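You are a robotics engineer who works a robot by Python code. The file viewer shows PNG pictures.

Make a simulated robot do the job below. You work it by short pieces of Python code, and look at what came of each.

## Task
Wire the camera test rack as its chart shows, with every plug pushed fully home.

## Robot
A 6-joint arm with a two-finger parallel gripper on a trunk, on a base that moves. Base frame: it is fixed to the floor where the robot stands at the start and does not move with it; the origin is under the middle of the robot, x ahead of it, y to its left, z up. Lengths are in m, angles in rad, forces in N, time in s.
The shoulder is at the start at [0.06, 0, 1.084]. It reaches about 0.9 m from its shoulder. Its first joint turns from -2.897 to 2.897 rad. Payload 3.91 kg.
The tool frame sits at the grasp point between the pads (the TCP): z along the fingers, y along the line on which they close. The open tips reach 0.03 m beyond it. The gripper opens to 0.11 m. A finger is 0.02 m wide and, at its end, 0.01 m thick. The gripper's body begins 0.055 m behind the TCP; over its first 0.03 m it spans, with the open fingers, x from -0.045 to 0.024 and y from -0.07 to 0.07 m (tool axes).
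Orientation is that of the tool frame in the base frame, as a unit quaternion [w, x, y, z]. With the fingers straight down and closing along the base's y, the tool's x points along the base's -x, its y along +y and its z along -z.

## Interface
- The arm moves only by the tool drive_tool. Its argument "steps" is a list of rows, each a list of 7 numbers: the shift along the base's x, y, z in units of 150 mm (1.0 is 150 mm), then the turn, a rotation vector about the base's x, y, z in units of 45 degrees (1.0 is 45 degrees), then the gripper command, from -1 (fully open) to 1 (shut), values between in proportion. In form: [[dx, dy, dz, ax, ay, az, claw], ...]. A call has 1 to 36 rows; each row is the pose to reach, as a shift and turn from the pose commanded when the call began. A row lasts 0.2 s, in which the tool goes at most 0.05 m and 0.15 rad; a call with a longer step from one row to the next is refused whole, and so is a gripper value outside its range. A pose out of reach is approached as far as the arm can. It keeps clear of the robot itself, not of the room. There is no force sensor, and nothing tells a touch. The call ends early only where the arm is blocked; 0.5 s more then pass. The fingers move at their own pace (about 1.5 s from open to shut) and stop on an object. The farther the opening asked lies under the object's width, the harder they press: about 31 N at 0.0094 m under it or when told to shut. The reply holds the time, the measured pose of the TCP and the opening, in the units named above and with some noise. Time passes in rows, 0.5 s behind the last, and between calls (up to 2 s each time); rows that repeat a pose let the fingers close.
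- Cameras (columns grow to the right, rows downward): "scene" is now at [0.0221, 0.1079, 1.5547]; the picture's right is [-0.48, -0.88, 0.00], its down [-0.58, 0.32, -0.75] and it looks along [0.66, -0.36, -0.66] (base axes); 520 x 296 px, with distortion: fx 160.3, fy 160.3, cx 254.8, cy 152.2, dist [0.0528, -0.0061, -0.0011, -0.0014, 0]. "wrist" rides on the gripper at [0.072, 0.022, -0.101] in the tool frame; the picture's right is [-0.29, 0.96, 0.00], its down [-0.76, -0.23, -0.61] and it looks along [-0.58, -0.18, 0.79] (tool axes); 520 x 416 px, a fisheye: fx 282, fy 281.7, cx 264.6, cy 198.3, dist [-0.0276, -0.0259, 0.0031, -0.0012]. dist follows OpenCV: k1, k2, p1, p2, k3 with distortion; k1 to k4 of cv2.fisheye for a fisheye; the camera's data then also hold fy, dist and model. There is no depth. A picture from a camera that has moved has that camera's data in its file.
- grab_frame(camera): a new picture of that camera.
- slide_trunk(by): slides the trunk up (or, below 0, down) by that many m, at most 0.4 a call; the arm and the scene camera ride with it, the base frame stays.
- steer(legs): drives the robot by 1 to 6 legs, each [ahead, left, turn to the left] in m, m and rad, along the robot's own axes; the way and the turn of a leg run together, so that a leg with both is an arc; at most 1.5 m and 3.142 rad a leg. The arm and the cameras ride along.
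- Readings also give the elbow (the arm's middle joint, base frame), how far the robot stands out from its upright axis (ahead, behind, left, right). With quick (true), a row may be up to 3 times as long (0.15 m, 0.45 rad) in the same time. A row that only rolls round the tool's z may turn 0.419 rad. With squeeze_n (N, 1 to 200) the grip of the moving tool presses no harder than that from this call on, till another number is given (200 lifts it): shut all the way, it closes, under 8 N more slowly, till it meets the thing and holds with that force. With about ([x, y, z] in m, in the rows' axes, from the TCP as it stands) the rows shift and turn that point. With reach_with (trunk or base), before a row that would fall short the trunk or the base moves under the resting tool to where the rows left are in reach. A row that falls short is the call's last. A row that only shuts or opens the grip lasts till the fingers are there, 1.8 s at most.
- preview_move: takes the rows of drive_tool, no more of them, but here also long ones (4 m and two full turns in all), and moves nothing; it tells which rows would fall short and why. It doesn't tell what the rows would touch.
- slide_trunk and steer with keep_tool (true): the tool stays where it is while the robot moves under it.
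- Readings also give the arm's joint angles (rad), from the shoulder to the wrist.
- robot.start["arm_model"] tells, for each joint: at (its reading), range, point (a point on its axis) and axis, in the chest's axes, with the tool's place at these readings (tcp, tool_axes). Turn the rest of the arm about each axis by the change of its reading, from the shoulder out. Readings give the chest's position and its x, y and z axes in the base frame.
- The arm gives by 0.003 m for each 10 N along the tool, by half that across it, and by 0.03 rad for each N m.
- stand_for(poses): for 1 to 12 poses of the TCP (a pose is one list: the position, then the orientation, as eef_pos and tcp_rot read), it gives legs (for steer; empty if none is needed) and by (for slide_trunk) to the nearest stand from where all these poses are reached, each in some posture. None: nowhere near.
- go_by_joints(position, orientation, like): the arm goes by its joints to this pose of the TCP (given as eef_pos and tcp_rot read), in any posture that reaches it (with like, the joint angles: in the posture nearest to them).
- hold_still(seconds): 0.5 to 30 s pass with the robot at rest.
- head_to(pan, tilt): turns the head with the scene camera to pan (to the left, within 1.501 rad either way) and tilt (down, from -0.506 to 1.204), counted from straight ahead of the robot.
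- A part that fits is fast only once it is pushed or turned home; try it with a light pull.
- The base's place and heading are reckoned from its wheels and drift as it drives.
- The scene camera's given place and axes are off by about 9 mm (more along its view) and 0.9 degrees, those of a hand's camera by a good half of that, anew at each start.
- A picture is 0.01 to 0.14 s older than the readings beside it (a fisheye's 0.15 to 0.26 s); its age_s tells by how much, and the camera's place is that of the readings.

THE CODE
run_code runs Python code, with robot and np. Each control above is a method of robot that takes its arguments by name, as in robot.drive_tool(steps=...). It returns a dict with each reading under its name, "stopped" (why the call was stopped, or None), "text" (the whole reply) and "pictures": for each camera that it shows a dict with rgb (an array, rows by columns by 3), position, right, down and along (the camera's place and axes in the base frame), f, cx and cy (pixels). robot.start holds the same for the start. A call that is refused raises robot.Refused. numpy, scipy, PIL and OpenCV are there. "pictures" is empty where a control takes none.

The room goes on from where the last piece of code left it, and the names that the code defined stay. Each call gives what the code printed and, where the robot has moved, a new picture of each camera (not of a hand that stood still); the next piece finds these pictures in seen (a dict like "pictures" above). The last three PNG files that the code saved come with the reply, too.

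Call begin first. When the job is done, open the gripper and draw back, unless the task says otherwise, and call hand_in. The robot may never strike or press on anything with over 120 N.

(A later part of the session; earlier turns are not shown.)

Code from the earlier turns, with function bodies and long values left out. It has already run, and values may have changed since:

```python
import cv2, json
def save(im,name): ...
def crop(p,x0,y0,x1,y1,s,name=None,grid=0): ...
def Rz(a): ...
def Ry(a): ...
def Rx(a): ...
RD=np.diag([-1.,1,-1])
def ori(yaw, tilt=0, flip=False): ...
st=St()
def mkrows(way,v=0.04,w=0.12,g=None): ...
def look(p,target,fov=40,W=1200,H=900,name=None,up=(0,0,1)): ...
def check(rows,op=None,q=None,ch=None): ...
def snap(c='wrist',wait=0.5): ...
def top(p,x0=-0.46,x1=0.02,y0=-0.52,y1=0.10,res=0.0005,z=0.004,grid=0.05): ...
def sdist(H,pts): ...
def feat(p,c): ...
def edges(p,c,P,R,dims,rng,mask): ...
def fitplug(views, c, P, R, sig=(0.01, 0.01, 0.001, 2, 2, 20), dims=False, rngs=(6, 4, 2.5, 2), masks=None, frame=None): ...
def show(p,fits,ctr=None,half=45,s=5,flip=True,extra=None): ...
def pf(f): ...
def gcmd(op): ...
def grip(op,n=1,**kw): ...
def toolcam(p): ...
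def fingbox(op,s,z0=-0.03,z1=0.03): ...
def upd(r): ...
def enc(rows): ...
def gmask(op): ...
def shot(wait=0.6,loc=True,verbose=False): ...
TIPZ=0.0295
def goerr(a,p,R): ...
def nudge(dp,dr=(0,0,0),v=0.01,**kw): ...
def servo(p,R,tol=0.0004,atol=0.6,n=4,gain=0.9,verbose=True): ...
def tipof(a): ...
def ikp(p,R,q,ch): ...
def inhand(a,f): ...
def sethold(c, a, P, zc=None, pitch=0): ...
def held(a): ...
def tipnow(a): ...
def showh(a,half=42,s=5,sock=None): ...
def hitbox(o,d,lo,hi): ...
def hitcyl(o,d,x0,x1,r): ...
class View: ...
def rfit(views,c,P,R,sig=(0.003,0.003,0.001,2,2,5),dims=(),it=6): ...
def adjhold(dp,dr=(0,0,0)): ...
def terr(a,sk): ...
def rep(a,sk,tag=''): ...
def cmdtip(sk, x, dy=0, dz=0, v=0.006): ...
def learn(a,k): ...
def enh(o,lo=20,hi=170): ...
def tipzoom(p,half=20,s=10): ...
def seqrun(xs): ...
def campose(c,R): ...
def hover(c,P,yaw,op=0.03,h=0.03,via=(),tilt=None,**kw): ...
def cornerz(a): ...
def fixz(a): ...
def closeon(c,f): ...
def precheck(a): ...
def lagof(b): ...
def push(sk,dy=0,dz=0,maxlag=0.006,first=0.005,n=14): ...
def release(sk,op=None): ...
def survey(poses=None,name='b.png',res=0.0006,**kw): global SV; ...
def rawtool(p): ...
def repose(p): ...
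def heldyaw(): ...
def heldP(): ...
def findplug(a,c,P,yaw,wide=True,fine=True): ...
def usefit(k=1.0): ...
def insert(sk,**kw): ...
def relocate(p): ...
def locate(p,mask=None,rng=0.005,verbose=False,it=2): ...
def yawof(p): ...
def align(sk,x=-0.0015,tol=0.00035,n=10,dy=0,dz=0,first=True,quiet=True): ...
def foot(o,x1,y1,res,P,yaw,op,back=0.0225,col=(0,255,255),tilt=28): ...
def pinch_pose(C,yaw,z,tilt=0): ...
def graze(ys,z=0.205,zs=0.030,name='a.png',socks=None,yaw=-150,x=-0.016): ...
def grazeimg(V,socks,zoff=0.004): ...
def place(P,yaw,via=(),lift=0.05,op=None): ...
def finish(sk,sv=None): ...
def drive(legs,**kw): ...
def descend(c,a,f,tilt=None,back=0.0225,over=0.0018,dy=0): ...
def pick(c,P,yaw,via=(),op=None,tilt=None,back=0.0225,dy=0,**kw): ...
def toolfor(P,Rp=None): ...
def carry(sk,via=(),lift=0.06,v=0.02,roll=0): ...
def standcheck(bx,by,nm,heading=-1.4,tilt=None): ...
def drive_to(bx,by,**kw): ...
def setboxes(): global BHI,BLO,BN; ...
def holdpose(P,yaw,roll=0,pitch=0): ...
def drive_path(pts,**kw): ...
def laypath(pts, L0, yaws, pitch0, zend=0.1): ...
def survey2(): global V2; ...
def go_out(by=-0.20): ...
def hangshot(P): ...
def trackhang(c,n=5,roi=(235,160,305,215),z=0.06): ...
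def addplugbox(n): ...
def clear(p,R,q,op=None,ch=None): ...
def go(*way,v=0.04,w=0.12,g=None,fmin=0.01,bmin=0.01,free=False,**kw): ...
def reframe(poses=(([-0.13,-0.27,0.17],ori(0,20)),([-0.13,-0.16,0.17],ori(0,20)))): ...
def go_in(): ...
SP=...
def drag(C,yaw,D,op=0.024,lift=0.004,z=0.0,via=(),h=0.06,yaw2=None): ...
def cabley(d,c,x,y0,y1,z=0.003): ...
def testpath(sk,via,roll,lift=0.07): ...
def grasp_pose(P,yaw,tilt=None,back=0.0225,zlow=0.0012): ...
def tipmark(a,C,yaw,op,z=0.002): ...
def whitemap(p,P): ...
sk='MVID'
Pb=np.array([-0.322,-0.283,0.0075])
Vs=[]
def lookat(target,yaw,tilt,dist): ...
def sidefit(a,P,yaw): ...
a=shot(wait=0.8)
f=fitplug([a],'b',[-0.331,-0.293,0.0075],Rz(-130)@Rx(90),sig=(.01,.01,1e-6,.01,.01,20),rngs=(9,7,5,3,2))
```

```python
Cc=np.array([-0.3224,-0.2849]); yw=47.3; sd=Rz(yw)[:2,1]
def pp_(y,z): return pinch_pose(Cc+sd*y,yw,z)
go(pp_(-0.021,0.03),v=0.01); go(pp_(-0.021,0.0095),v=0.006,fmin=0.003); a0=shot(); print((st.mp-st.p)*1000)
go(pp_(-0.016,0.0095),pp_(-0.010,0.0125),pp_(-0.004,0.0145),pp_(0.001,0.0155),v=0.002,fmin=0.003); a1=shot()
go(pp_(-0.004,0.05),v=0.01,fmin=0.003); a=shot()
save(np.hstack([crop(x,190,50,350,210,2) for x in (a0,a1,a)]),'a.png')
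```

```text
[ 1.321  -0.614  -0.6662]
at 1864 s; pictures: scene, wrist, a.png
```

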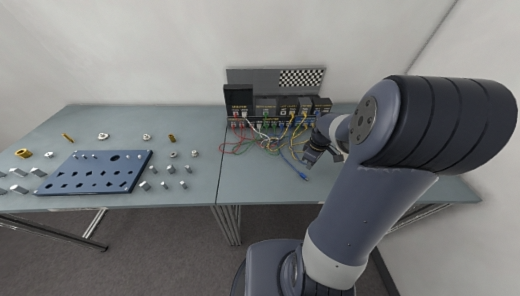

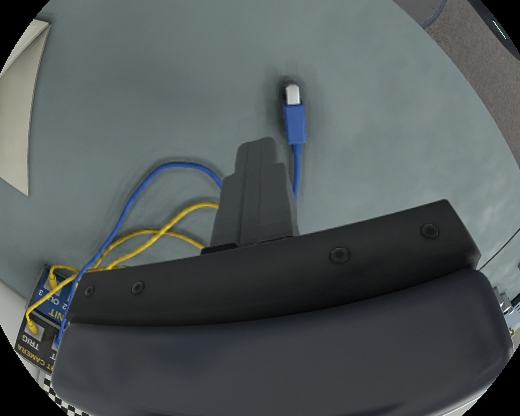

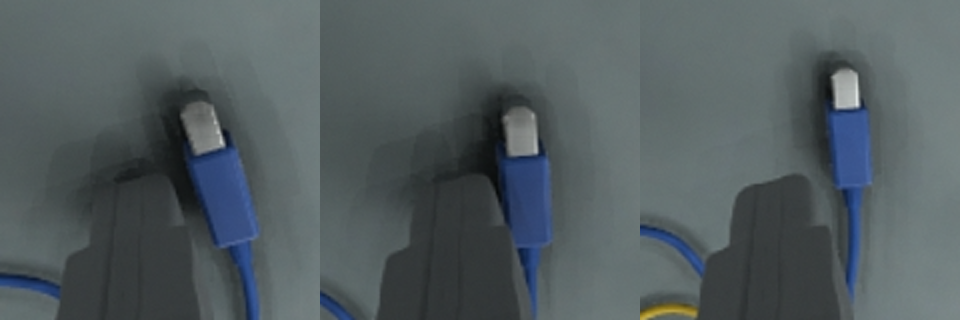

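```python
save(top(a,-0.37,-0.29,-0.31,-0.23,0.00015,0.015,0.01),'a.png')
def rolled(C,yaw,roll,z):
    R=Rz(yaw)@Rx(-roll)@RD
    return np.array([C[0],C[1],z])-R@np.array([0,0,TIPZ+0.0007]),R
for ro in (45,50,55,60,-45,-50,-55):
    way=[rolled([-0.335,-0.26],40,0,0.04),rolled([-0.335,-0.26],40,ro,0.04),rolled([-0.335,-0.26],40,ro,0.0145)]
    c=check(mkrows(way,0.02,0.1),op=0.016); print(ro,c)
```

```text
45 {'fobs': (0.176, 'chart2'), 'fing': (0.0019, 'table'), 'body': (0.0146, 'table'), 'wrist': (0.0566, 'table'), 'arm': (0.1208, 'table'), 'jm': 0.421, 'err': 0.0001, 'dq': 0.25, 'q': array([-0.3 ,  0.4 ,  0.  ,  2.23, -1.43,  0.71,  0.82])}
50 {'fobs': (0.176, 'chart2'), 'fing': (0.0008, 'table'), 'body': (0.006, 'table'), 'wrist': (0.0482, 'table'), 'arm': (0.1057, 'table'), 'jm': 0.399, 'err': 0.0001, 'dq': 0.25, 'q': array([-0.35,  0.45,  0.  ,  2.25, -1.54,  0.79,  0.98])}
55 {'fobs': (0.176, 'chart2'), 'fing': (-0.0001, 'table'), 'body': (-0.0026, 'table'), 'wrist': (0.0392, 'table'), 'arm': (0.0894, 'table'), 'jm': 0.383, 'err': 0.0001, 'dq': 0.24, 'q': array([-0.4 ,  0.51,  0.  ,  2.27, -1.62,  0.89,  1.12])}
60 {'fobs': (0.176, 'chart2'), 'fing': (-0.001, 'table'), 'body': (-0.011, 'table'), 'wrist': (0.0296, 'table'), 'arm': (0.0722, 'table'), 'jm': 0.373, 'err': 0.0001, 'dq': 0.24, 'q': array([-0.44,  0.58,  0.  ,  2.28, -1.68,  0.99,  1.24])}
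-45 {'fobs': (0.1578, 'chart2'), 'fing': (0.0019, 'table'), 'body': (0.0146, 'table'), 'wrist': (0.0346, 'chart9'), 'arm': (0.0246, 'chart9'), 'jm': 0.324, 'err': 0.0, 'dq': 0.11, 'q': array([ 0.36,  0.82,  0.  ,  1.41,  0.34,  1.63, -1.2 ])}
-50 {'fobs': (0.156, 'chart2'), 'fing': (0.0008, 'table'), 'body': (0.006, 'table'), 'wrist': (0.024, 'chart9'), 'arm': (0.014, 'chart9'), 'jm': 0.249, 'err': 0.0, 'dq': 0.11, 'q': array([ 0.38,  0.88,  0.  ,  1.37,  0.36,  1.71, -1.2 ])}
-55 {'fobs': (0.1546, 'chart2'), 'fing': (-0.0001, 'table'), 'body': (-0.0026, 'table'), 'wrist': (0.0144, 'chart8'), 'arm': (0.0044, 'chart8'), 'jm': 0.175, 'err': 0.0, 'dq': 0.11, 'q': array([ 0.39,  0.93,  0.  ,  1.32,  0.38,  1.78, -1.21])}
at 1864 s; pictures: a.png
```

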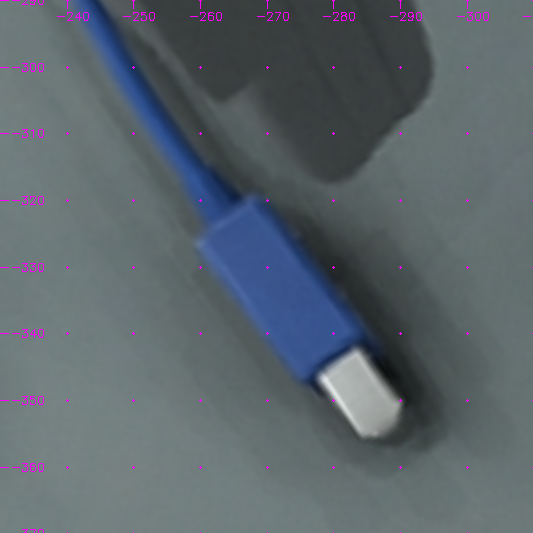

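```python
Cc=[-0.3334,-0.2718]; yw=38.6
go(rolled(Cc,yw,0,0.05),g=gcmd(0.024)); grip(0.024); go(rolled(Cc,yw,0,0.009),v=0.008,fmin=0.003); a0=shot()
grip(0); print('open',st.r['opening']); assert 0.009<st.r['opening']<0.013
C2=[-0.335,-0.262]
go(rolled(Cc,yw,0,0.04),rolled(C2,yw,50,0.04),v=0.015,w=0.08,fmin=0.003,bmin=0.004)
go(rolled(C2,yw,50,0.0155),v=0.005,fmin=0.0005,bmin=0.004); a1=shot(); print((st.mp-st.p)*1000, st.r['opening'])
save(np.hstack([crop(x,180,60,340,220,3) for x in (a0,a1)]),'a.png')
```

```text
open 0.0121
[ 0.4289 -0.8351  1.0602] 0.0121
at 1873 s; pictures: scene, wrist, a.png
```

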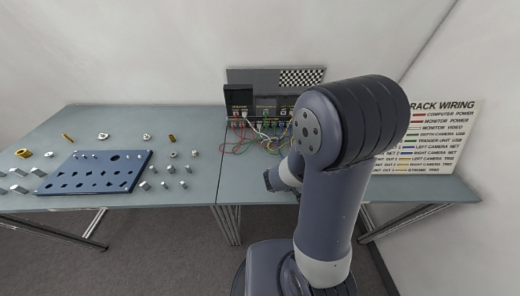

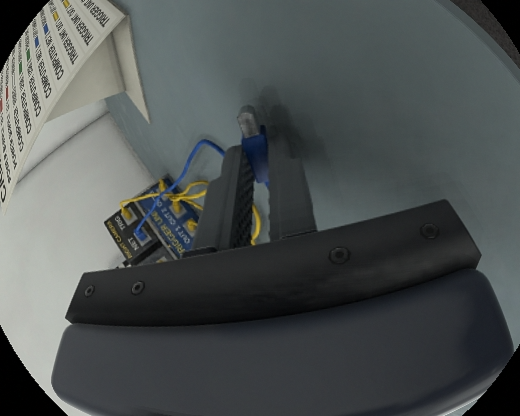

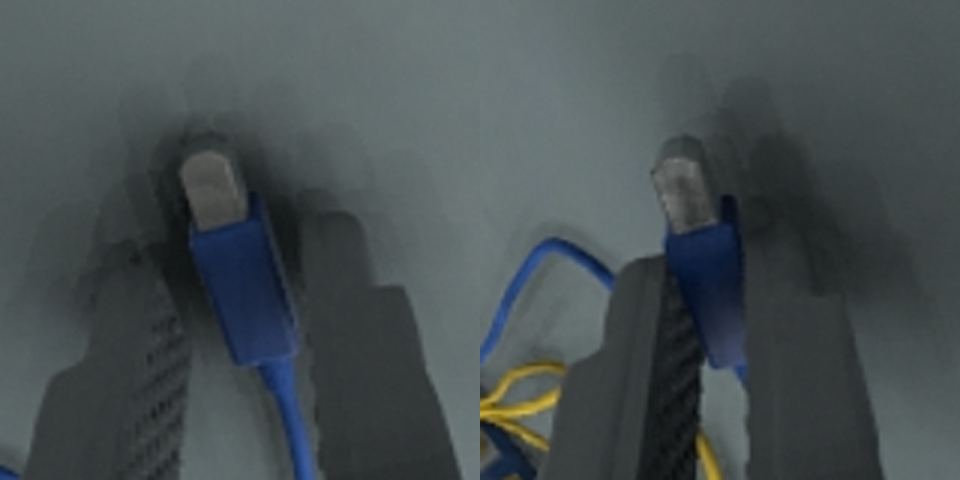

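```python
grip(0.0165); a0=shot()
go((st.p-st.R[:,2]*0.014,None),v=0.003,fmin=-0.002,bmin=0.003); a1=shot()
go((st.p-st.R[:,2]*0.015+[0,0,0.03],None),v=0.01,fmin=0.0,bmin=0.003)
go(rolled([-0.32,-0.245],yw,0,0.06),v=0.02,w=0.1); a=shot()
save(np.hstack([crop(x,180,50,340,210,2) for x in (a0,a1,a)]),'a.png')
save(top(a,-0.38,-0.29,-0.31,-0.21,0.0002,0.012,0.01),'b.png')
```

```text
at 1881 s; pictures: scene, wrist, a.png, b.png
```

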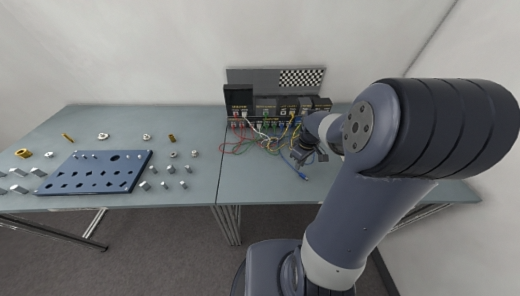

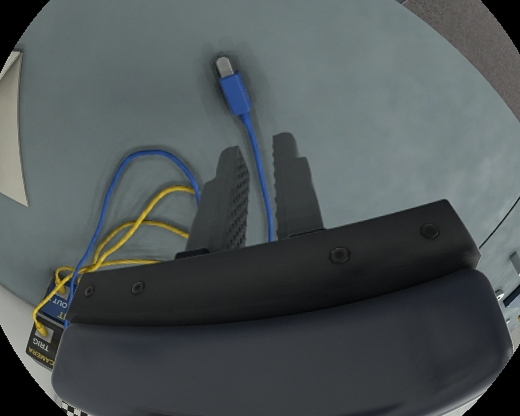

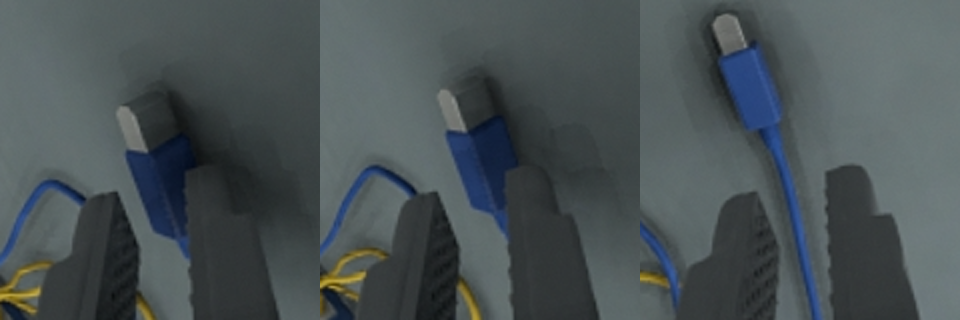

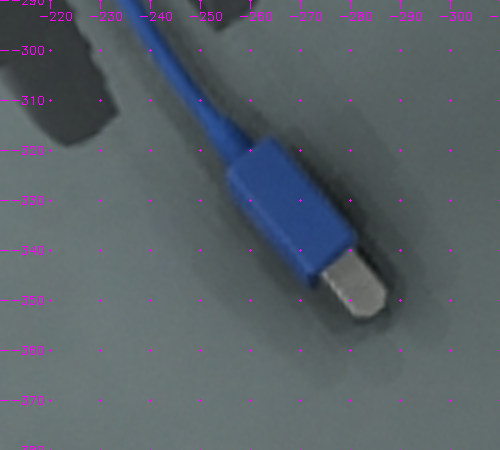

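```python
Cc=[-0.3325,-0.2687]; yw=39.5
C2=[-0.345,-0.19]; yw2=10
way=[rolled(Cc,yw,0,0.04),rolled(C2,yw2,0,0.04),rolled(C2,yw2,-51,0.04),rolled(C2,yw2,-51,0.0155)]
print(check(mkrows(way,0.02,0.1),op=0.016))
go(rolled(Cc,yw,0,0.05),g=gcmd(0.024)); grip(0.024); go(rolled(Cc,yw,0,0.009),v=0.008,fmin=0.003); a0=shot()
grip(0); print('open',st.r['opening']); assert 0.009<st.r['opening']<0.013
go(*way[:3],v=0.015,w=0.08,fmin=0.003,bmin=0.004)
go(way[3],v=0.005,fmin=0.0005,bmin=0.004); a1=shot(); print((st.mp-st.p)*1000, st.r['opening'])
grip(0.0165); a2=shot()
go((st.p-st.R[:,2]*0.014,None),v=0.003,fmin=-0.002,bmin=0.003); a3=shot()
go((st.p-st.R[:,2]*0.015+[0,0,0.03],None),v=0.01,fmin=0.0,bmin=0.003)
go(rolled([-0.32,-0.18],yw2,0,0.06),v=0.02,w=0.1); a=shot()
save(np.hstack([crop(x,180,50,340,210,2) for x in (a1,a2,a3)]),'a.png')
save(top(a,-0.39,-0.29,-0.24,-0.14,0.0002,0.012,0.01),'b.png')
```

```text
{'fobs': (0.1808, 'chart2'), 'fing': (0.0016, 'table'), 'body': (0.0053, 'table'), 'wrist': (0.0474, 'table'), 'arm': (0.0573, 'chart6'), 'jm': 0.579, 'err': 0.0, 'dq': 0.13, 'q': array([ 0.41,  0.7 ,  0.  ,  1.73,  0.71,  1.38, -1.  ])}
open 0.0118
[-0.0302 -0.8995 -0.3343] 0.0118
at 1900 s; pictures: scene, wrist, a.png, b.png
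```

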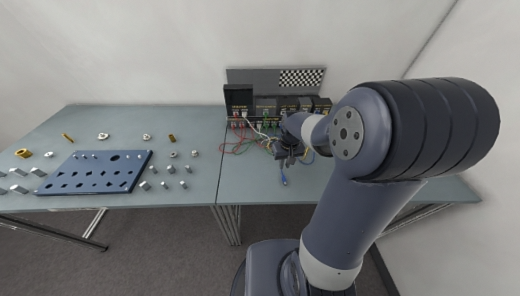

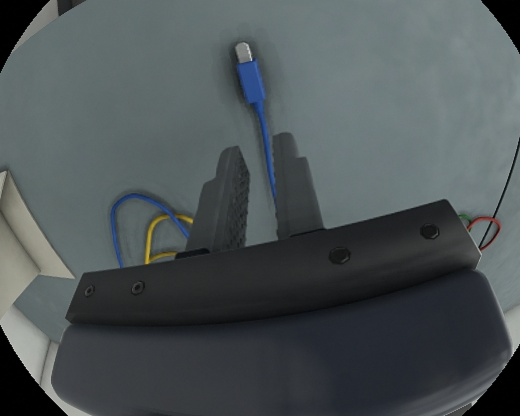

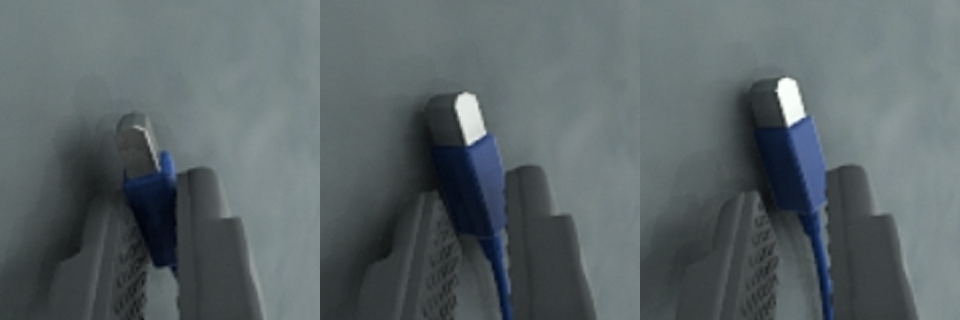

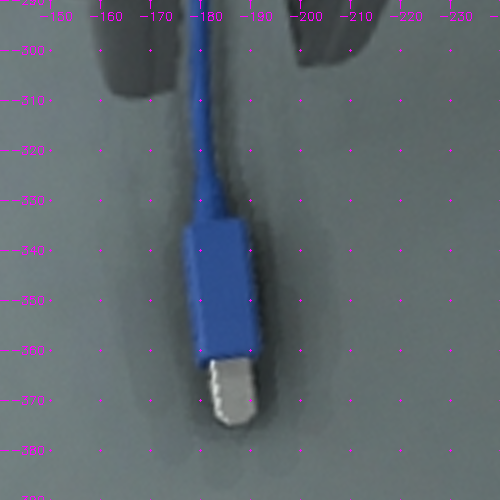

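```python
Cc=np.array([-0.3225,-0.1812]); yw=5
p0,R0=rolled(Cc,yw,-25,0.0062)
print(check(mkrows([(p0-R0[:,2]*0.04,R0),(p0,R0),rolled(Cc,yw,-25,0.035),rolled(Cc,yw,51,0.035),rolled(Cc,yw,51,0.0135)],0.02,0.1),op=0.012))
go((p0-R0[:,2]*0.04,R0),g=gcmd(0.013),v=0.015,w=0.1); grip(0.013)
go((p0-R0[:,2]*0.012,R0),v=0.008,fmin=0.003); a=shot(wait=0.8)
save(crop(a,190,50,330,220,5),'a.png'); save(top(a,-0.37,-0.30,-0.21,-0.15,0.00015,0.0075,0.01),'b.png')
```

```text
{'fobs': (0.2292, 'chart3'), 'fing': (-0.0004, 'table'), 'body': (0.0033, 'table'), 'wrist': (0.0454, 'table'), 'arm': (0.1015, 'table'), 'jm': 0.677, 'err': 0.0, 'dq': 0.13, 'q': array([-0.55,  0.69,  0.  ,  1.76, -0.82,  1.29,  0.93])}
at 1905 s; pictures: scene, wrist, a.png, b.png
```

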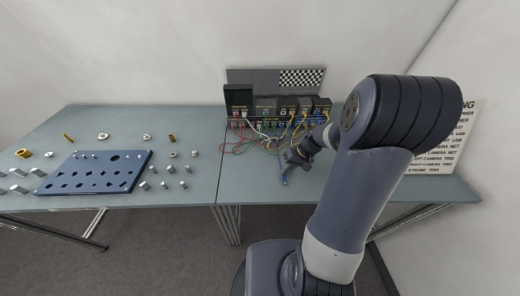

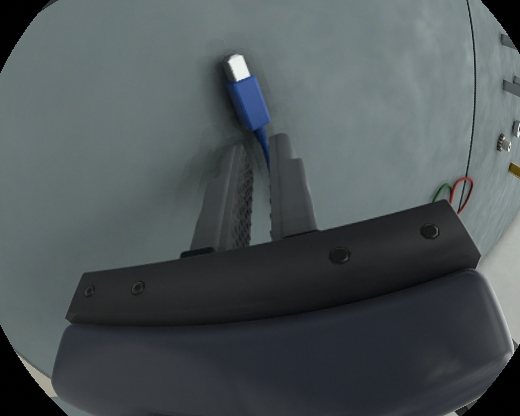

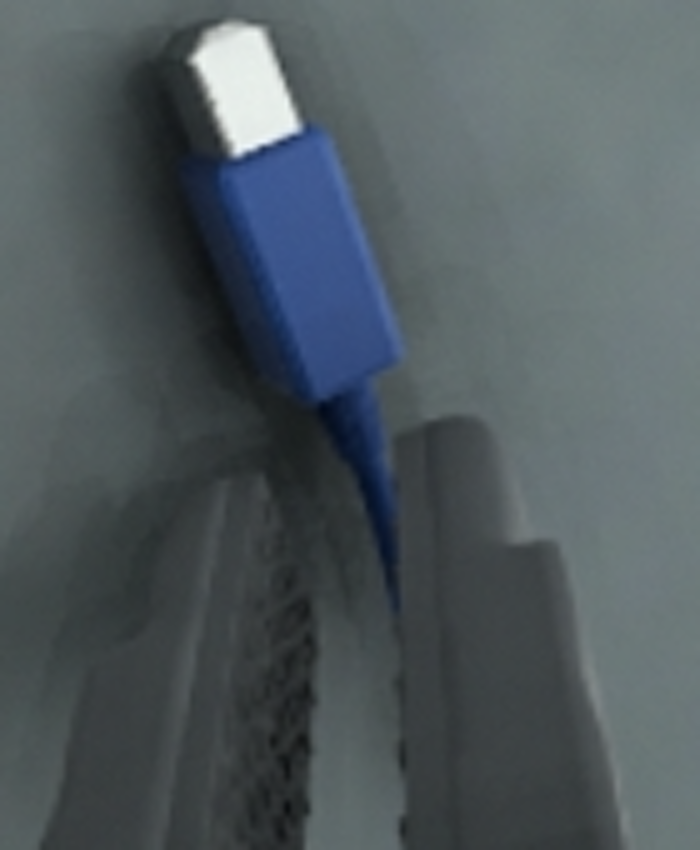

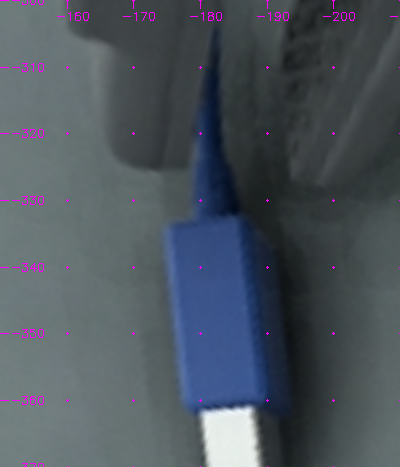

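```python
Cc=np.array([-0.3205,-0.1817]); p0,R0=rolled(Cc,yw,-25,0.0052)
go((p0-R0[:,2]*0.010,R0),(p0,R0),v=0.004,fmin=-0.003); print((st.mp-st.p)*1000); a0=shot()
grip(0); print('open',st.r['opening']); assert 0.002<st.r['opening']<0.009
go(rolled(Cc,yw,-25,0.03),v=0.008,fmin=-0.003); a1=shot()
go(rolled(Cc,yw,50,0.03),w=0.08,bmin=0.004); a2=shot()
go(rolled(Cc,yw,50,0.0135),v=0.004,fmin=0,bmin=0.003); a3=shot(); print(st.r['opening'])
save(np.hstack([crop(x,190,50,330,210,2) for x in (a0,a1,a2,a3)]),'a.png')
```

```text
[ 0.9841 -3.079   2.5944]
open 0.0051
0.0049
at 1916 s; pictures: scene, wrist, a.png
```

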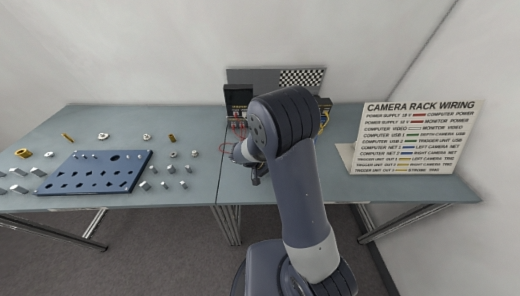

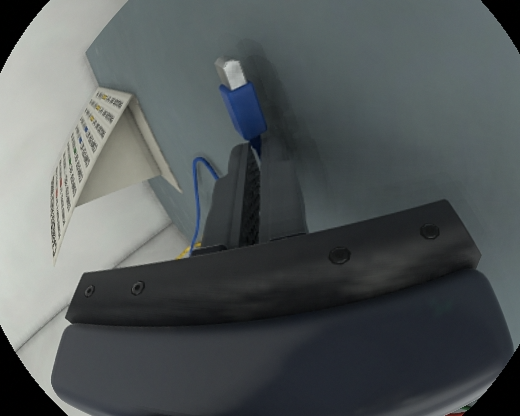

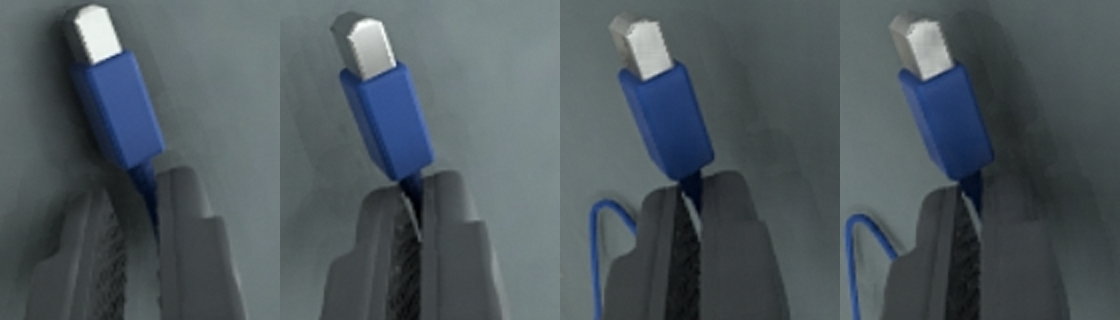

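```python
def rolled2(C,yaw,roll,z,pitch):
    R=Rz(yaw)@Ry(-pitch)@Rx(-roll)@RD
    return np.array([C[0],C[1],z])-R@np.array([0,0,TIPZ+0.0007]),R
T=rolled2(Cc,yw,49,0.0125,6); print(T[1][:,0], check(mkrows([T],0.004,0.05)))
go(T,v=0.003,w=0.04,fmin=-0.001,bmin=0.001); a0=shot(); print((st.mp-st.p)*1000)
grip(0.0095); a1=shot()
go((st.p-st.R[:,2]*0.014,None),v=0.003,fmin=-0.003,bmin=0.001); a2=shot()
go((st.p-st.R[:,2]*0.015+[0,0,0.03],None),v=0.01,fmin=0.0,bmin=0.003)
go(rolled([-0.32,-0.18],yw,0,0.06),v=0.02,w=0.1); a=shot()
save(np.hstack([crop(x,190,30,330,210,2) for x in (a0,a1,a2,a)]),'a.png')
save(top(a,-0.39,-0.29,-0.24,-0.14,0.0002,0.012,0.01),'b.png')
```

```text
[-0.9907 -0.0867 -0.1045] {'fobs': (0.2675, 'pDUSB'), 'fing': (0.0022, 'table'), 'body': (0.0033, 'table'), 'wrist': (0.0474, 'table'), 'arm': (0.1053, 'table'), 'jm': 0.753, 'err': 0.0, 'dq': 0.06, 'q': array([-0.55,  0.66,  0.  ,  1.81, -0.86,  1.21,  1.04])}
[ 1.8206 -0.1799 -0.9417]
at 1925 s; pictures: scene, wrist, a.png, b.png
```

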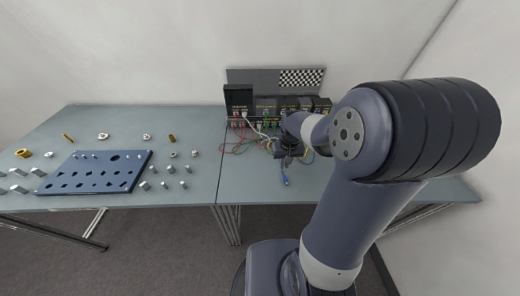

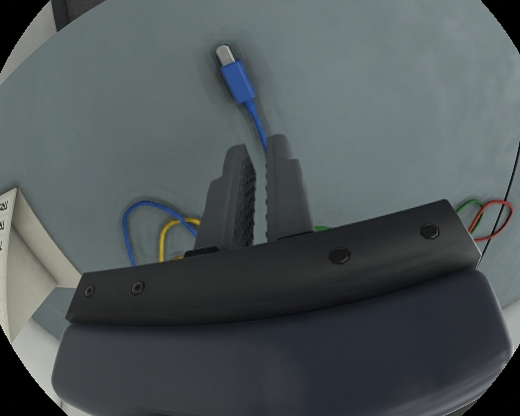

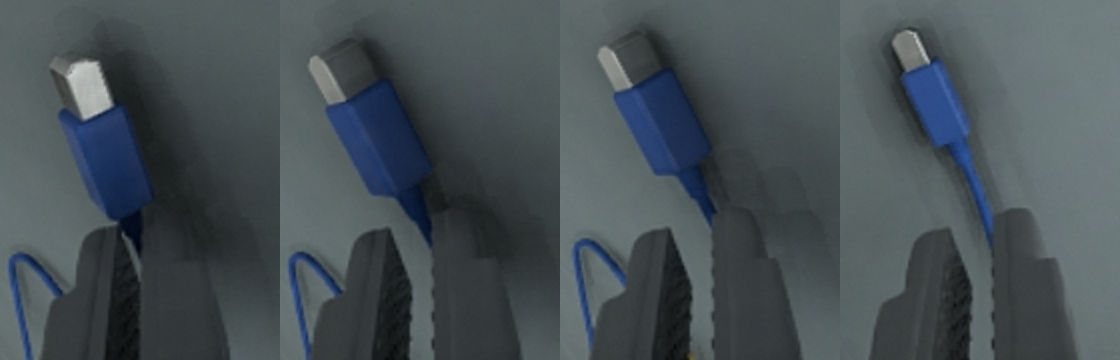

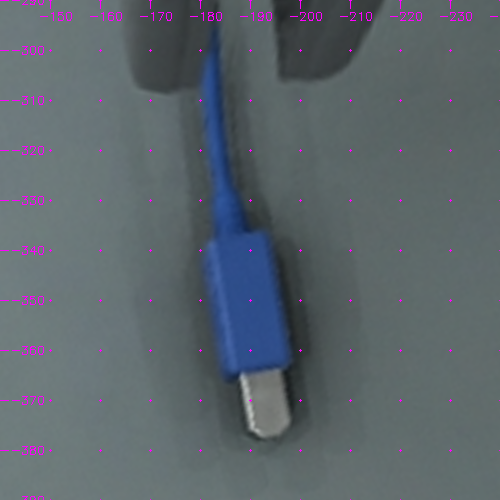

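```python
for C3,y3 in (([-0.31,-0.13],-15),([-0.31,-0.18],5),([-0.30,-0.09],-25)):
  for ro in (-80,-100,-115,80,100,115):
    way=[rolled(C3,y3,0,0.06),rolled(C3,y3,np.sign(ro)*50,0.08),rolled(C3,y3,ro,0.12 if abs(ro)<105 else 0.16)]
    c=check(mkrows(way,0.02,0.1),op=0.006); print(C3,y3,ro,{k:c[k] for k in ('body','wrist','arm','jm','err','dq')})
```

```text
[-0.31, -0.13] -15 -80 {'body': (0.0633, 'table'), 'wrist': (0.0926, 'table'), 'arm': (0.0994, 'chart5'), 'jm': 0.472, 'err': 0.0, 'dq': 0.14}
[-0.31, -0.13] -15 -100 {'body': (0.0311, 'table'), 'wrist': (0.0291, 'table'), 'arm': (0.0191, 'table'), 'jm': 0.202, 'err': 0.0, 'dq': 0.14}
[-0.31, -0.13] -15 -115 {'body': (0.0479, 'table'), 'wrist': (0.0106, 'table'), 'arm': (0.0006, 'table'), 'jm': -0.023, 'err': 0.0, 'dq': 0.14}
[-0.31, -0.13] -15 80 {'body': (0.0633, 'table'), 'wrist': (0.0926, 'table'), 'arm': (0.1008, 'table'), 'jm': -0.08, 'err': 0.0, 'dq': 0.13}
[-0.31, -0.13] -15 100 {'body': (0.0311, 'table'), 'wrist': (0.0291, 'table'), 'arm': (0.0191, 'table'), 'jm': -0.27, 'err': 0.0, 'dq': 0.13}
[-0.31, -0.13] -15 115 {'body': (0.0479, 'table'), 'wrist': (0.0106, 'table'), 'arm': (0.0006, 'table'), 'jm': -0.427, 'err': 0.0, 'dq': 0.13}
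[-0.31, -0.18] 5 -80 {'body': (0.0633, 'table'), 'wrist': (0.0211, 'chart6'), 'arm': (0.0111, 'chart6'), 'jm': 0.181, 'err': 0.0001, 'dq': 0.12}
[-0.31, -0.18] 5 -100 {'body': (0.0311, 'table'), 'wrist': (0.01, 'chart4'), 'arm': (0.0, 'chart4'), 'jm': -0.028, 'err': 0.0001, 'dq': 0.12}
[-0.31, -0.18] 5 -115 {'body': (0.0479, 'table'), 'wrist': (0.0106, 'table'), 'arm': (0.0006, 'table'), 'jm': -0.213, 'err': 0.0001, 'dq': 0.12}
[-0.31, -0.18] 5 80 {'body': (0.0633, 'table'), 'wrist': (0.0926, 'table'), 'arm': (0.1008, 'table'), 'jm': 0.224, 'err': 0.0001, 'dq': 0.12}
[-0.31, -0.18] 5 100 {'body': (0.0311, 'table'), 'wrist': (0.0291, 'table'), 'arm': (0.0191, 'table'), 'jm': 0.01, 'err': 0.0001, 'dq': 0.12}
[-0.31, -0.18] 5 115 {'body': (0.0479, 'table'), 'wrist': (0.0106, 'table'), 'arm': (0.0006, 'table'), 'jm': -0.179, 'err': 0.0001, 'dq': 0.12}
[-0.3, -0.09] -25 -80 {'body': (0.0633, 'table'), 'wrist': (0.0926, 'table'), 'arm': (0.1008, 'table'), 'jm': 0.573, 'err': 0.0, 'dq': 0.17}
[-0.3, -0.09] -25 -100 {'body': (0.0311, 'table'), 'wrist': (0.0291, 'table'), 'arm': (0.0191, 'table'), 'jm': 0.291, 'err': 0.0, 'dq': 0.17}
[-0.3, -0.09] -25 -115 {'body': (0.0479, 'table'), 'wrist': (0.0106, 'table'), 'arm': (0.0006, 'table'), 'jm': 0.042, 'err': 0.0, 'dq': 0.17}
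[-0.3, -0.09] -25 80 {'body': (0.0633, 'table'), 'wrist': (0.0926, 'table'), 'arm': (0.1008, 'table'), 'jm': -0.271, 'err': 0.0, 'dq': 0.13}
[-0.3, -0.09] -25 100 {'body': (0.0311, 'table'), 'wrist': (0.0291, 'table'), 'arm': (0.0191, 'table'), 'jm': -0.454, 'err': 0.0, 'dq': 0.13}
[-0.3, -0.09] -25 115 {'body': (0.0479, 'table'), 'wrist': (0.0106, 'table'), 'arm': (0.0006, 'table'), 'jm': -0.59, 'err': 0.0, 'dq': 0.13}
at 1925 s; pictures: none, as the robot has not moved
```

```python
Cc=np.array([-0.324,-0.1845]); yw=7.5
p0,R0=rolled(Cc,yw,30,0.0055)
for C3,y3,ro in (([-0.335,-0.115],-70,-52),([-0.345,-0.115],-75,-58),([-0.355,-0.13],-80,-60),([-0.35,-0.12],-85,-60)):
    way=[(p0-R0[:,2]*0.04,R0),rolled(Cc,yw,30,0.035),rolled(C3,y3,0,0.045),rolled(C3,y3,ro,0.04),rolled2(C3,y3,ro,0.0125,9)]
    print(C3,y3,ro,check(mkrows(way,0.02,0.1),op=0.009))
```

```text
[-0.335, -0.115] -70 -52 {'fobs': (0.2592, 'pDUSB'), 'fing': (-0.0002, 'table'), 'body': (-0.003, 'table'), 'wrist': (0.0417, 'table'), 'arm': (0.1056, 'table'), 'jm': -0.31, 'err': 0.0001, 'dq': 1.2, 'q': array([-0.28,  0.4 ,  0.  ,  2.48,  3.17,  0.66, -1.78])}
[-0.345, -0.115] -75 -58 {'fobs': (0.2641, 'pDUSB'), 'fing': (-0.0011, 'table'), 'body': (-0.0131, 'table'), 'wrist': (0.0306, 'table'), 'arm': (0.0988, 'table'), 'jm': 0.107, 'err': 0.0001, 'dq': 0.54, 'q': array([-0.38,  0.52,  0.  ,  2.54,  0.2 , -0.94,  1.37])}
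[-0.355, -0.13] -80 -60 {'fobs': (0.2642, 'pDUSB'), 'fing': (-0.0014, 'table'), 'body': (-0.0085, 'table'), 'wrist': (0.0272, 'table'), 'arm': (0.1022, 'table'), 'jm': -1.69, 'err': 0.0001, 'dq': 1.44, 'q': array([-0.42,  0.57,  0.  ,  2.59, -2.83,  1.07,  4.54])}
[-0.35, -0.12] -85 -60 {'fobs': (0.2642, 'pDUSB'), 'fing': (-0.0014, 'table'), 'body': (-0.0129, 'table'), 'wrist': (0.0269, 'table'), 'arm': (0.0996, 'table'), 'jm': -1.612, 'err': 0.0001, 'dq': 0.87, 'q': array([-0.58,  0.56,  0.  ,  2.54, -2.57,  1.02,  4.51])}
at 1925 s; pictures: none, as the robot has not moved
```

```python
for C3,y3,ro in (([-0.335,-0.13],-30,-50),([-0.335,-0.12],-40,-50),([-0.335,-0.12],-50,-50),([-0.335,-0.12],-60,-50)):
    way=[(p0-R0[:,2]*0.04,R0),rolled(Cc,yw,30,0.035),rolled(Cc,yw,-45,0.04),rolled(C3,y3,ro,0.04),rolled2(C3,y3,ro,0.013,9)]
    print(C3,y3,ro,check(mkrows(way,0.02,0.1),op=0.009))
```

```text
[-0.335, -0.13] -30 -50 {'fobs': (0.2283, 'chart2'), 'fing': (0.0006, 'table'), 'body': (0.0009, 'table'), 'wrist': (0.0457, 'table'), 'arm': (0.0806, 'chart8'), 'jm': 0.408, 'err': 0.0001, 'dq': 0.21, 'q': array([ 0.28,  0.47,  0.  ,  2.25,  1.54,  0.81, -1.21])}
[-0.335, -0.12] -40 -50 {'fobs': (0.2283, 'chart2'), 'fing': (0.0006, 'table'), 'body': (0.0009, 'table'), 'wrist': (0.0457, 'table'), 'arm': (0.0806, 'chart8'), 'jm': 0.315, 'err': 0.0001, 'dq': 0.24, 'q': array([ 0.17,  0.42,  0.  ,  2.34,  1.87,  0.71, -1.3 ])}
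[-0.335, -0.12] -50 -50 {'fobs': (0.2283, 'chart2'), 'fing': (0.0006, 'table'), 'body': (0.0009, 'table'), 'wrist': (0.0457, 'table'), 'arm': (0.0806, 'chart8'), 'jm': 0.247, 'err': 0.0001, 'dq': 0.27, 'q': array([ 0.07,  0.4 ,  0.  ,  2.41,  2.23,  0.64, -1.42])}
[-0.335, -0.12] -60 -50 {'fobs': (0.2283, 'chart2'), 'fing': (0.0006, 'table'), 'body': (0.0009, 'table'), 'wrist': (0.0457, 'table'), 'arm': (0.0806, 'chart8'), 'jm': 0.194, 'err': 0.0001, 'dq': 0.3, 'q': array([-0.08,  0.38,  0.  ,  2.45,  2.67,  0.59, -1.59])}
at 1925 s; pictures: none, as the robot has not moved
```

```python
go((p0-R0[:,2]*0.04,R0),g=gcmd(0.012),v=0.015,w=0.1); grip(0.012)
go((p0-R0[:,2]*0.012,R0),v=0.008,fmin=0.003); a=shot(wait=0.8)
save(top(a,-0.37,-0.30,-0.215,-0.155,0.00015,0.0075,0.01),'b.png')
im=top(a,-0.328,-0.320,-0.215,-0.155,0.00015,0.0075,0).astype(float); m=(im[...,2]-0.6*im[...,0]-0.45*im[...,1])>25
print('cable Y',-0.155-np.where(m)[1].mean()*0.00015, m.sum(1).mean()*0.15)
```

```text
cable Y -0.18487927710843374 4.69811320754717
at 1929 s; pictures: scene, wrist, b.png
```

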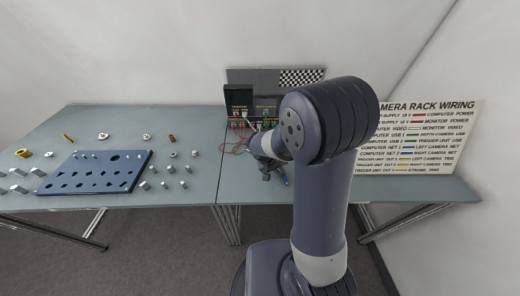

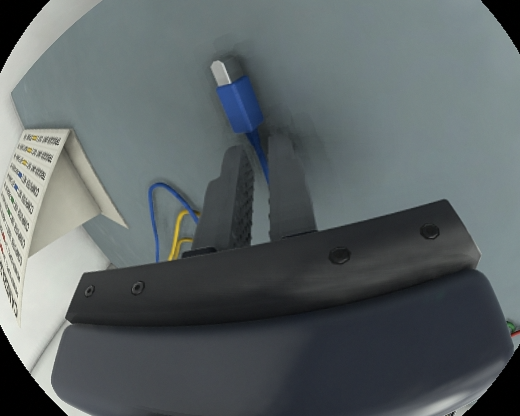

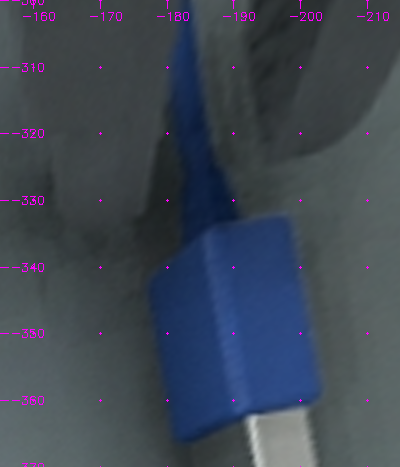

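```python
Cc=np.array([-0.3245,-0.1852]); p0,R0=rolled(Cc,yw,30,0.0055)
go((p0-R0[:,2]*0.010,R0),(p0,R0),v=0.004,fmin=-0.004); print((st.mp-st.p)*1000); a0=shot()
grip(0); print('open',st.r['opening']); assert 0.002<st.r['opening']<0.009
go(rolled(Cc,yw,30,0.035),v=0.008,fmin=-0.004); a1=shot()
C3=[-0.328,-0.125]
go(rolled(Cc,yw,-45,0.045),rolled([-0.31,-0.13],-25,-70,0.075),rolled([-0.31,-0.125],-30,-90,0.10),v=0.015,w=0.08,bmin=0.004); a2=shot()
go(rolled([-0.31,-0.125],-35,-65,0.075),rolled(C3,-50,-49,0.04),v=0.015,w=0.08,bmin=0.004)
go(rolled2(C3,-50,-49,0.0135,8),v=0.004,w=0.05,fmin=0,bmin=0.002); a3=shot(); print(st.r['opening'],(st.mp-st.p)*1000)
save(np.hstack([crop(x,190,30,330,210,2) for x in (a0,a1,a2,a3)]),'a.png')
```

```text
[0.5607 1.2234 2.961 ]
open 0.0057
0.0056 [ 1.402  -1.9531  0.7971]
at 1946 s; pictures: scene, wrist, a.png
```

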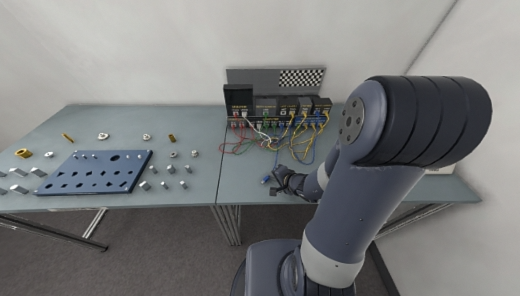

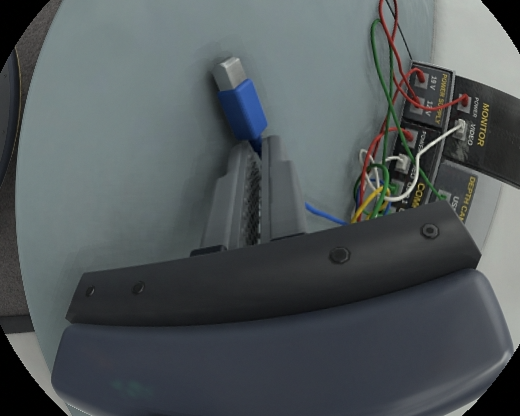

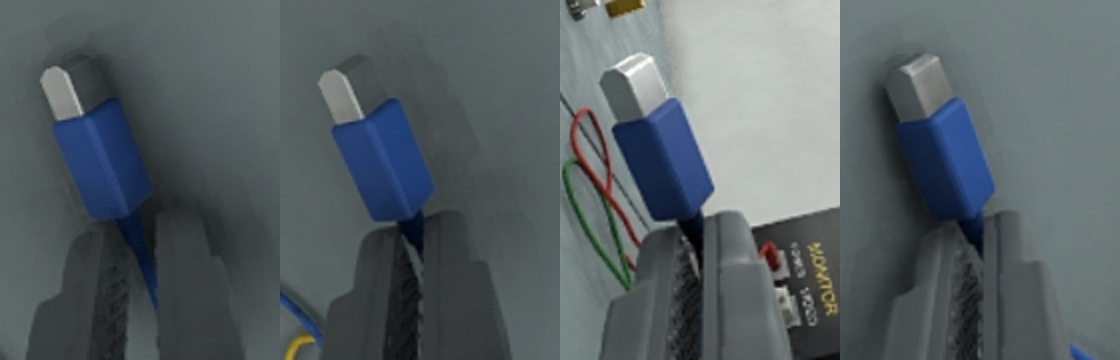

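```python
T=rolled2(C3,-50,-48.5,0.013,11); print(check(mkrows([T],0.004,0.05)))
go(T,v=0.003,w=0.04,fmin=-0.001,bmin=0.0005); a0=shot(); print((st.mp-st.p)*1000)
grip(0.0095); a1=shot()
go((st.p-st.R[:,2]*0.014,None),v=0.003,fmin=-0.003,bmin=0.0); a2=shot()
go((st.p-st.R[:,2]*0.015+[0,0,0.03],None),v=0.01,fmin=0.0,bmin=0.003)
save(np.hstack([crop(x,170,20,330,210,2) for x in (a0,a1,a2)]),'a.png')
```

```text
{'fobs': (0.2761, 'pDUSB'), 'fing': (0.0018, 'table'), 'body': (0.0026, 'table'), 'wrist': (0.0477, 'table'), 'arm': (0.1074, 'table'), 'jm': 0.269, 'err': 0.0, 'dq': 0.08, 'q': array([ 0.05,  0.38,  0.  ,  2.38,  2.24,  0.58, -1.43])}
[ 0.4299 -1.2922  0.9175]
at 1952 s; pictures: scene, wrist, a.png
```

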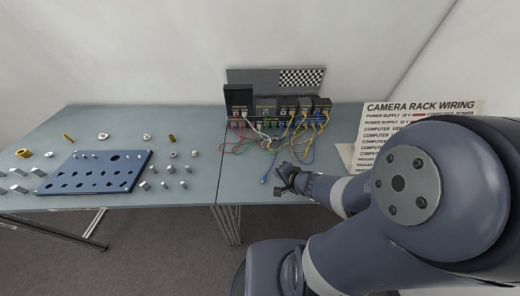

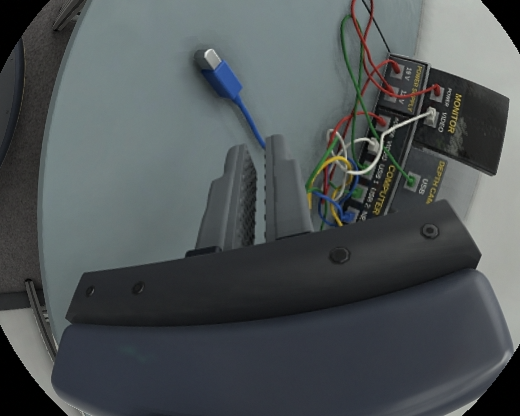

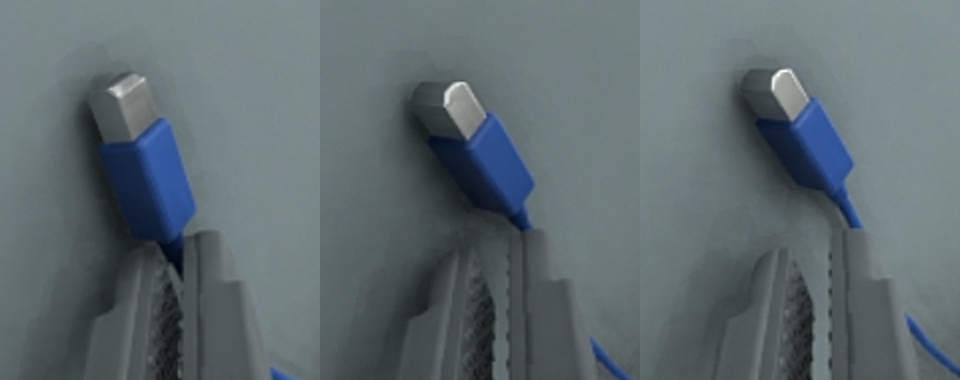

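```python
go(rolled([-0.32,-0.13],-30,-45,0.07),rolled([-0.31,-0.14],0,-40,0.09),rolled([-0.30,-0.14],0,0,0.10),v=0.02,w=0.1); a=shot(); 
save(top(a,-0.40,-0.28,-0.20,-0.06,0.0002,0.0075,0.01),'a.png')
go(([-0.17,-0.12,0.19],ori(0,-8)),g=1); a2=shot()
save(top(a2,-0.28,-0.04,-0.30,-0.02,0.0003,0.015,0.02),'b.png')
```

```text
at 1958 s; pictures: scene, wrist, a.png, b.png
```

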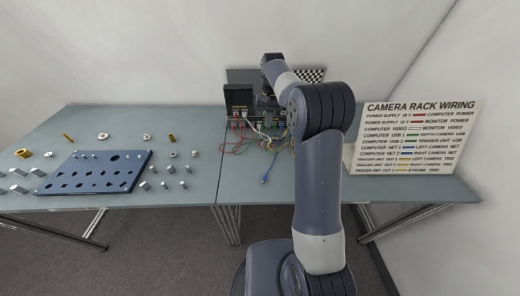

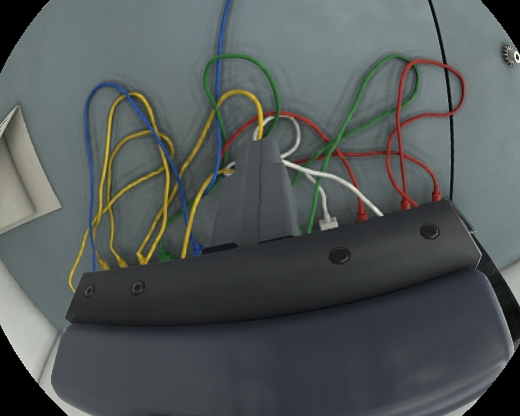

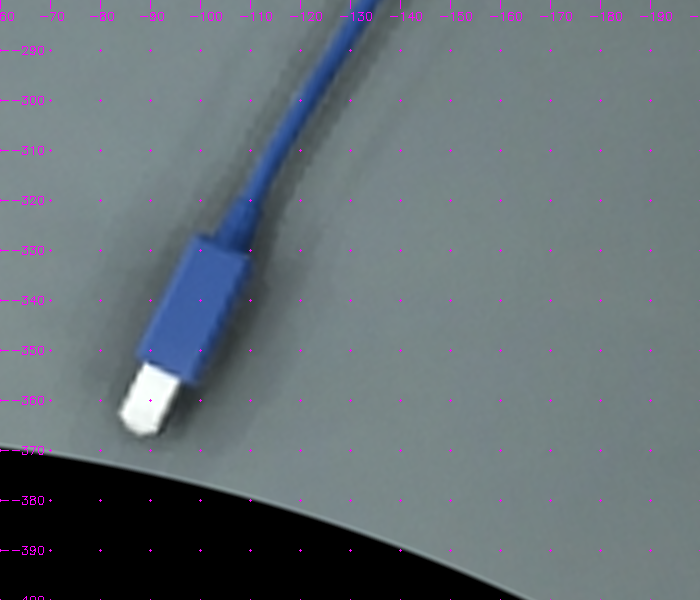

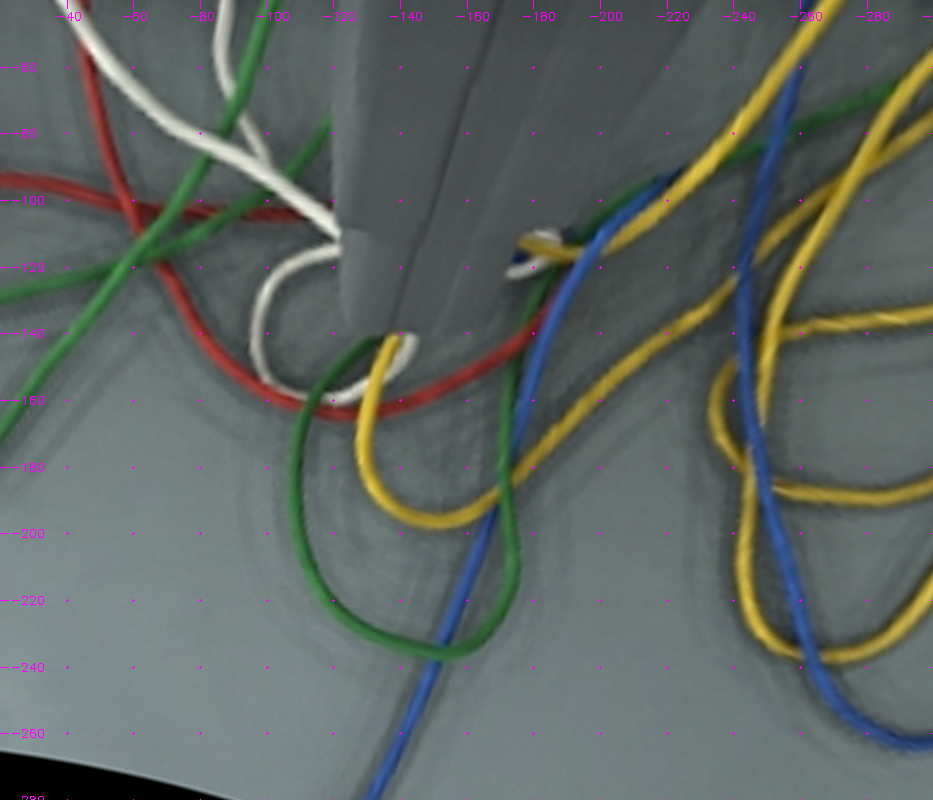

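```python
Cc=np.array([-0.317,-0.1105]); yw=-24
p0,R0=rolled(Cc,yw,-30,0.0055)
for C3,y3 in (([-0.275,-0.04],60),([-0.275,-0.04],75),([-0.275,-0.04],85)):
    way=[(p0-R0[:,2]*0.08,R0),(p0-R0[:,2]*0.04,R0),rolled(Cc,yw,-30,0.035),rolled([-0.31,-0.10],10,0,0.04),rolled([-0.30,-0.08],20,48,0.035),rolled(C3,y3,49,0.03),rolled2(C3,y3,49,0.013,9)]
    print(C3,y3,check(mkrows(way,0.02,0.1),op=0.009))
```

```text
[-0.275, -0.04] 60 {'fobs': (0.1355, 'pDUSB'), 'fing': (0.0008, 'table'), 'body': (0.0026, 'table'), 'wrist': (0.0474, 'table'), 'arm': (0.1054, 'table'), 'jm': 0.438, 'err': 0.0, 'dq': 0.17, 'q': array([-0.78,  0.58,  0.  ,  1.98, -1.44,  0.77,  0.98])}
[-0.275, -0.04] 75 {'fobs': (0.1355, 'pDUSB'), 'fing': (0.0008, 'table'), 'body': (0.0026, 'table'), 'wrist': (0.0474, 'table'), 'arm': (0.1054, 'table'), 'jm': 0.438, 'err': 0.0001, 'dq': 0.21, 'q': array([-0.69,  0.52,  0.  ,  2.1 , -1.83,  0.6 ,  1.1 ])}
[-0.275, -0.04] 85 {'fobs': (0.1355, 'pDUSB'), 'fing': (0.0008, 'table'), 'body': (0.0026, 'table'), 'wrist': (0.0474, 'table'), 'arm': (0.1054, 'table'), 'jm': 0.438, 'err': 0.0001, 'dq': 0.25, 'q': array([-0.61,  0.49,  0.  ,  2.16, -2.19,  0.5 ,  1.26])}
at 1958 s; pictures: none, as the robot has not moved
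```

```python
go(([-0.27,-0.12,0.17],ori(-15,0)),(p0-R0[:,2]*0.08,R0),g=gcmd(0.012),v=0.025,w=0.1); grip(0.012)
go((p0-R0[:,2]*0.012,R0),v=0.012,fmin=0.003); a=shot(wait=0.8)
save(top(a,-0.37,-0.295,-0.135,-0.075,0.00015,0.0075,0.01),'b.png')
im=top(a,-0.321,-0.315,-0.135,-0.075,0.00015,0.0075,0).astype(float); m=(im[...,2]-0.6*im[...,0]-0.45*im[...,1])>25
print('cable Y',-0.075-np.where(m)[1].mean()*0.00015, m.sum(1).mean()*0.15)
```

```text
cable Y -0.11035794621026894 4.60125
at 1964 s; pictures: scene, wrist, b.png
```

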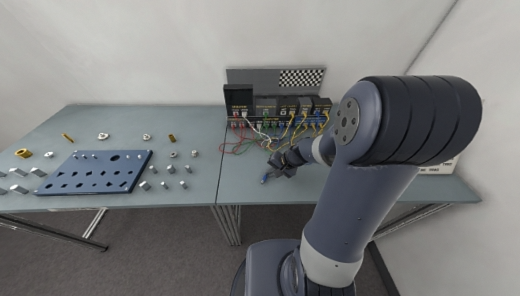

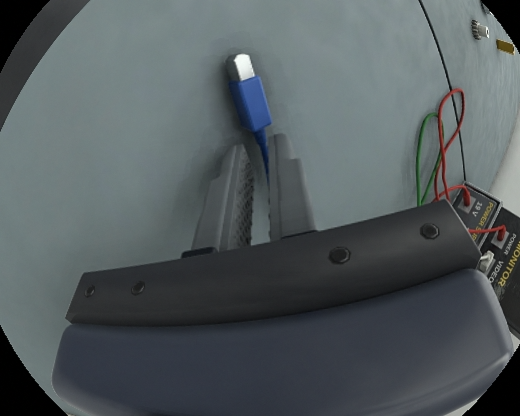

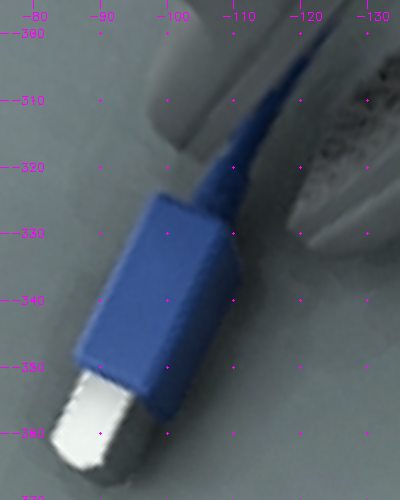

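```python
Cc=np.array([-0.3168,-0.1108]); p0,R0=rolled(Cc,yw,-30,0.0055)
go((p0-R0[:,2]*0.010,R0),(p0,R0),v=0.004,fmin=-0.004); print((st.mp-st.p)*1000); a0=shot()
grip(0); print('open',st.r['opening']); assert 0.002<st.r['opening']<0.009
go(rolled(Cc,yw,-30,0.03),v=0.008,fmin=-0.004); a1=shot()
C3=[-0.272,-0.04]
go(rolled([-0.31,-0.10],-10,48,0.03),rolled([-0.295,-0.07],30,49,0.03),rolled(C3,85,49,0.025),v=0.012,w=0.08,bmin=0.004); a2=shot(); print(st.r['opening'])
s=snap('scene'); crop(s,210,100,350,200,6,'b.png')
save(np.hstack([crop(x,190,30,330,210,2) for x in (a0,a1,a2)]),'a.png')
```

```text
[-0.2726 -4.4919  3.4602]
open 0.0055
0.0
at 1978 s; pictures: scene, wrist, b.png, a.png
```

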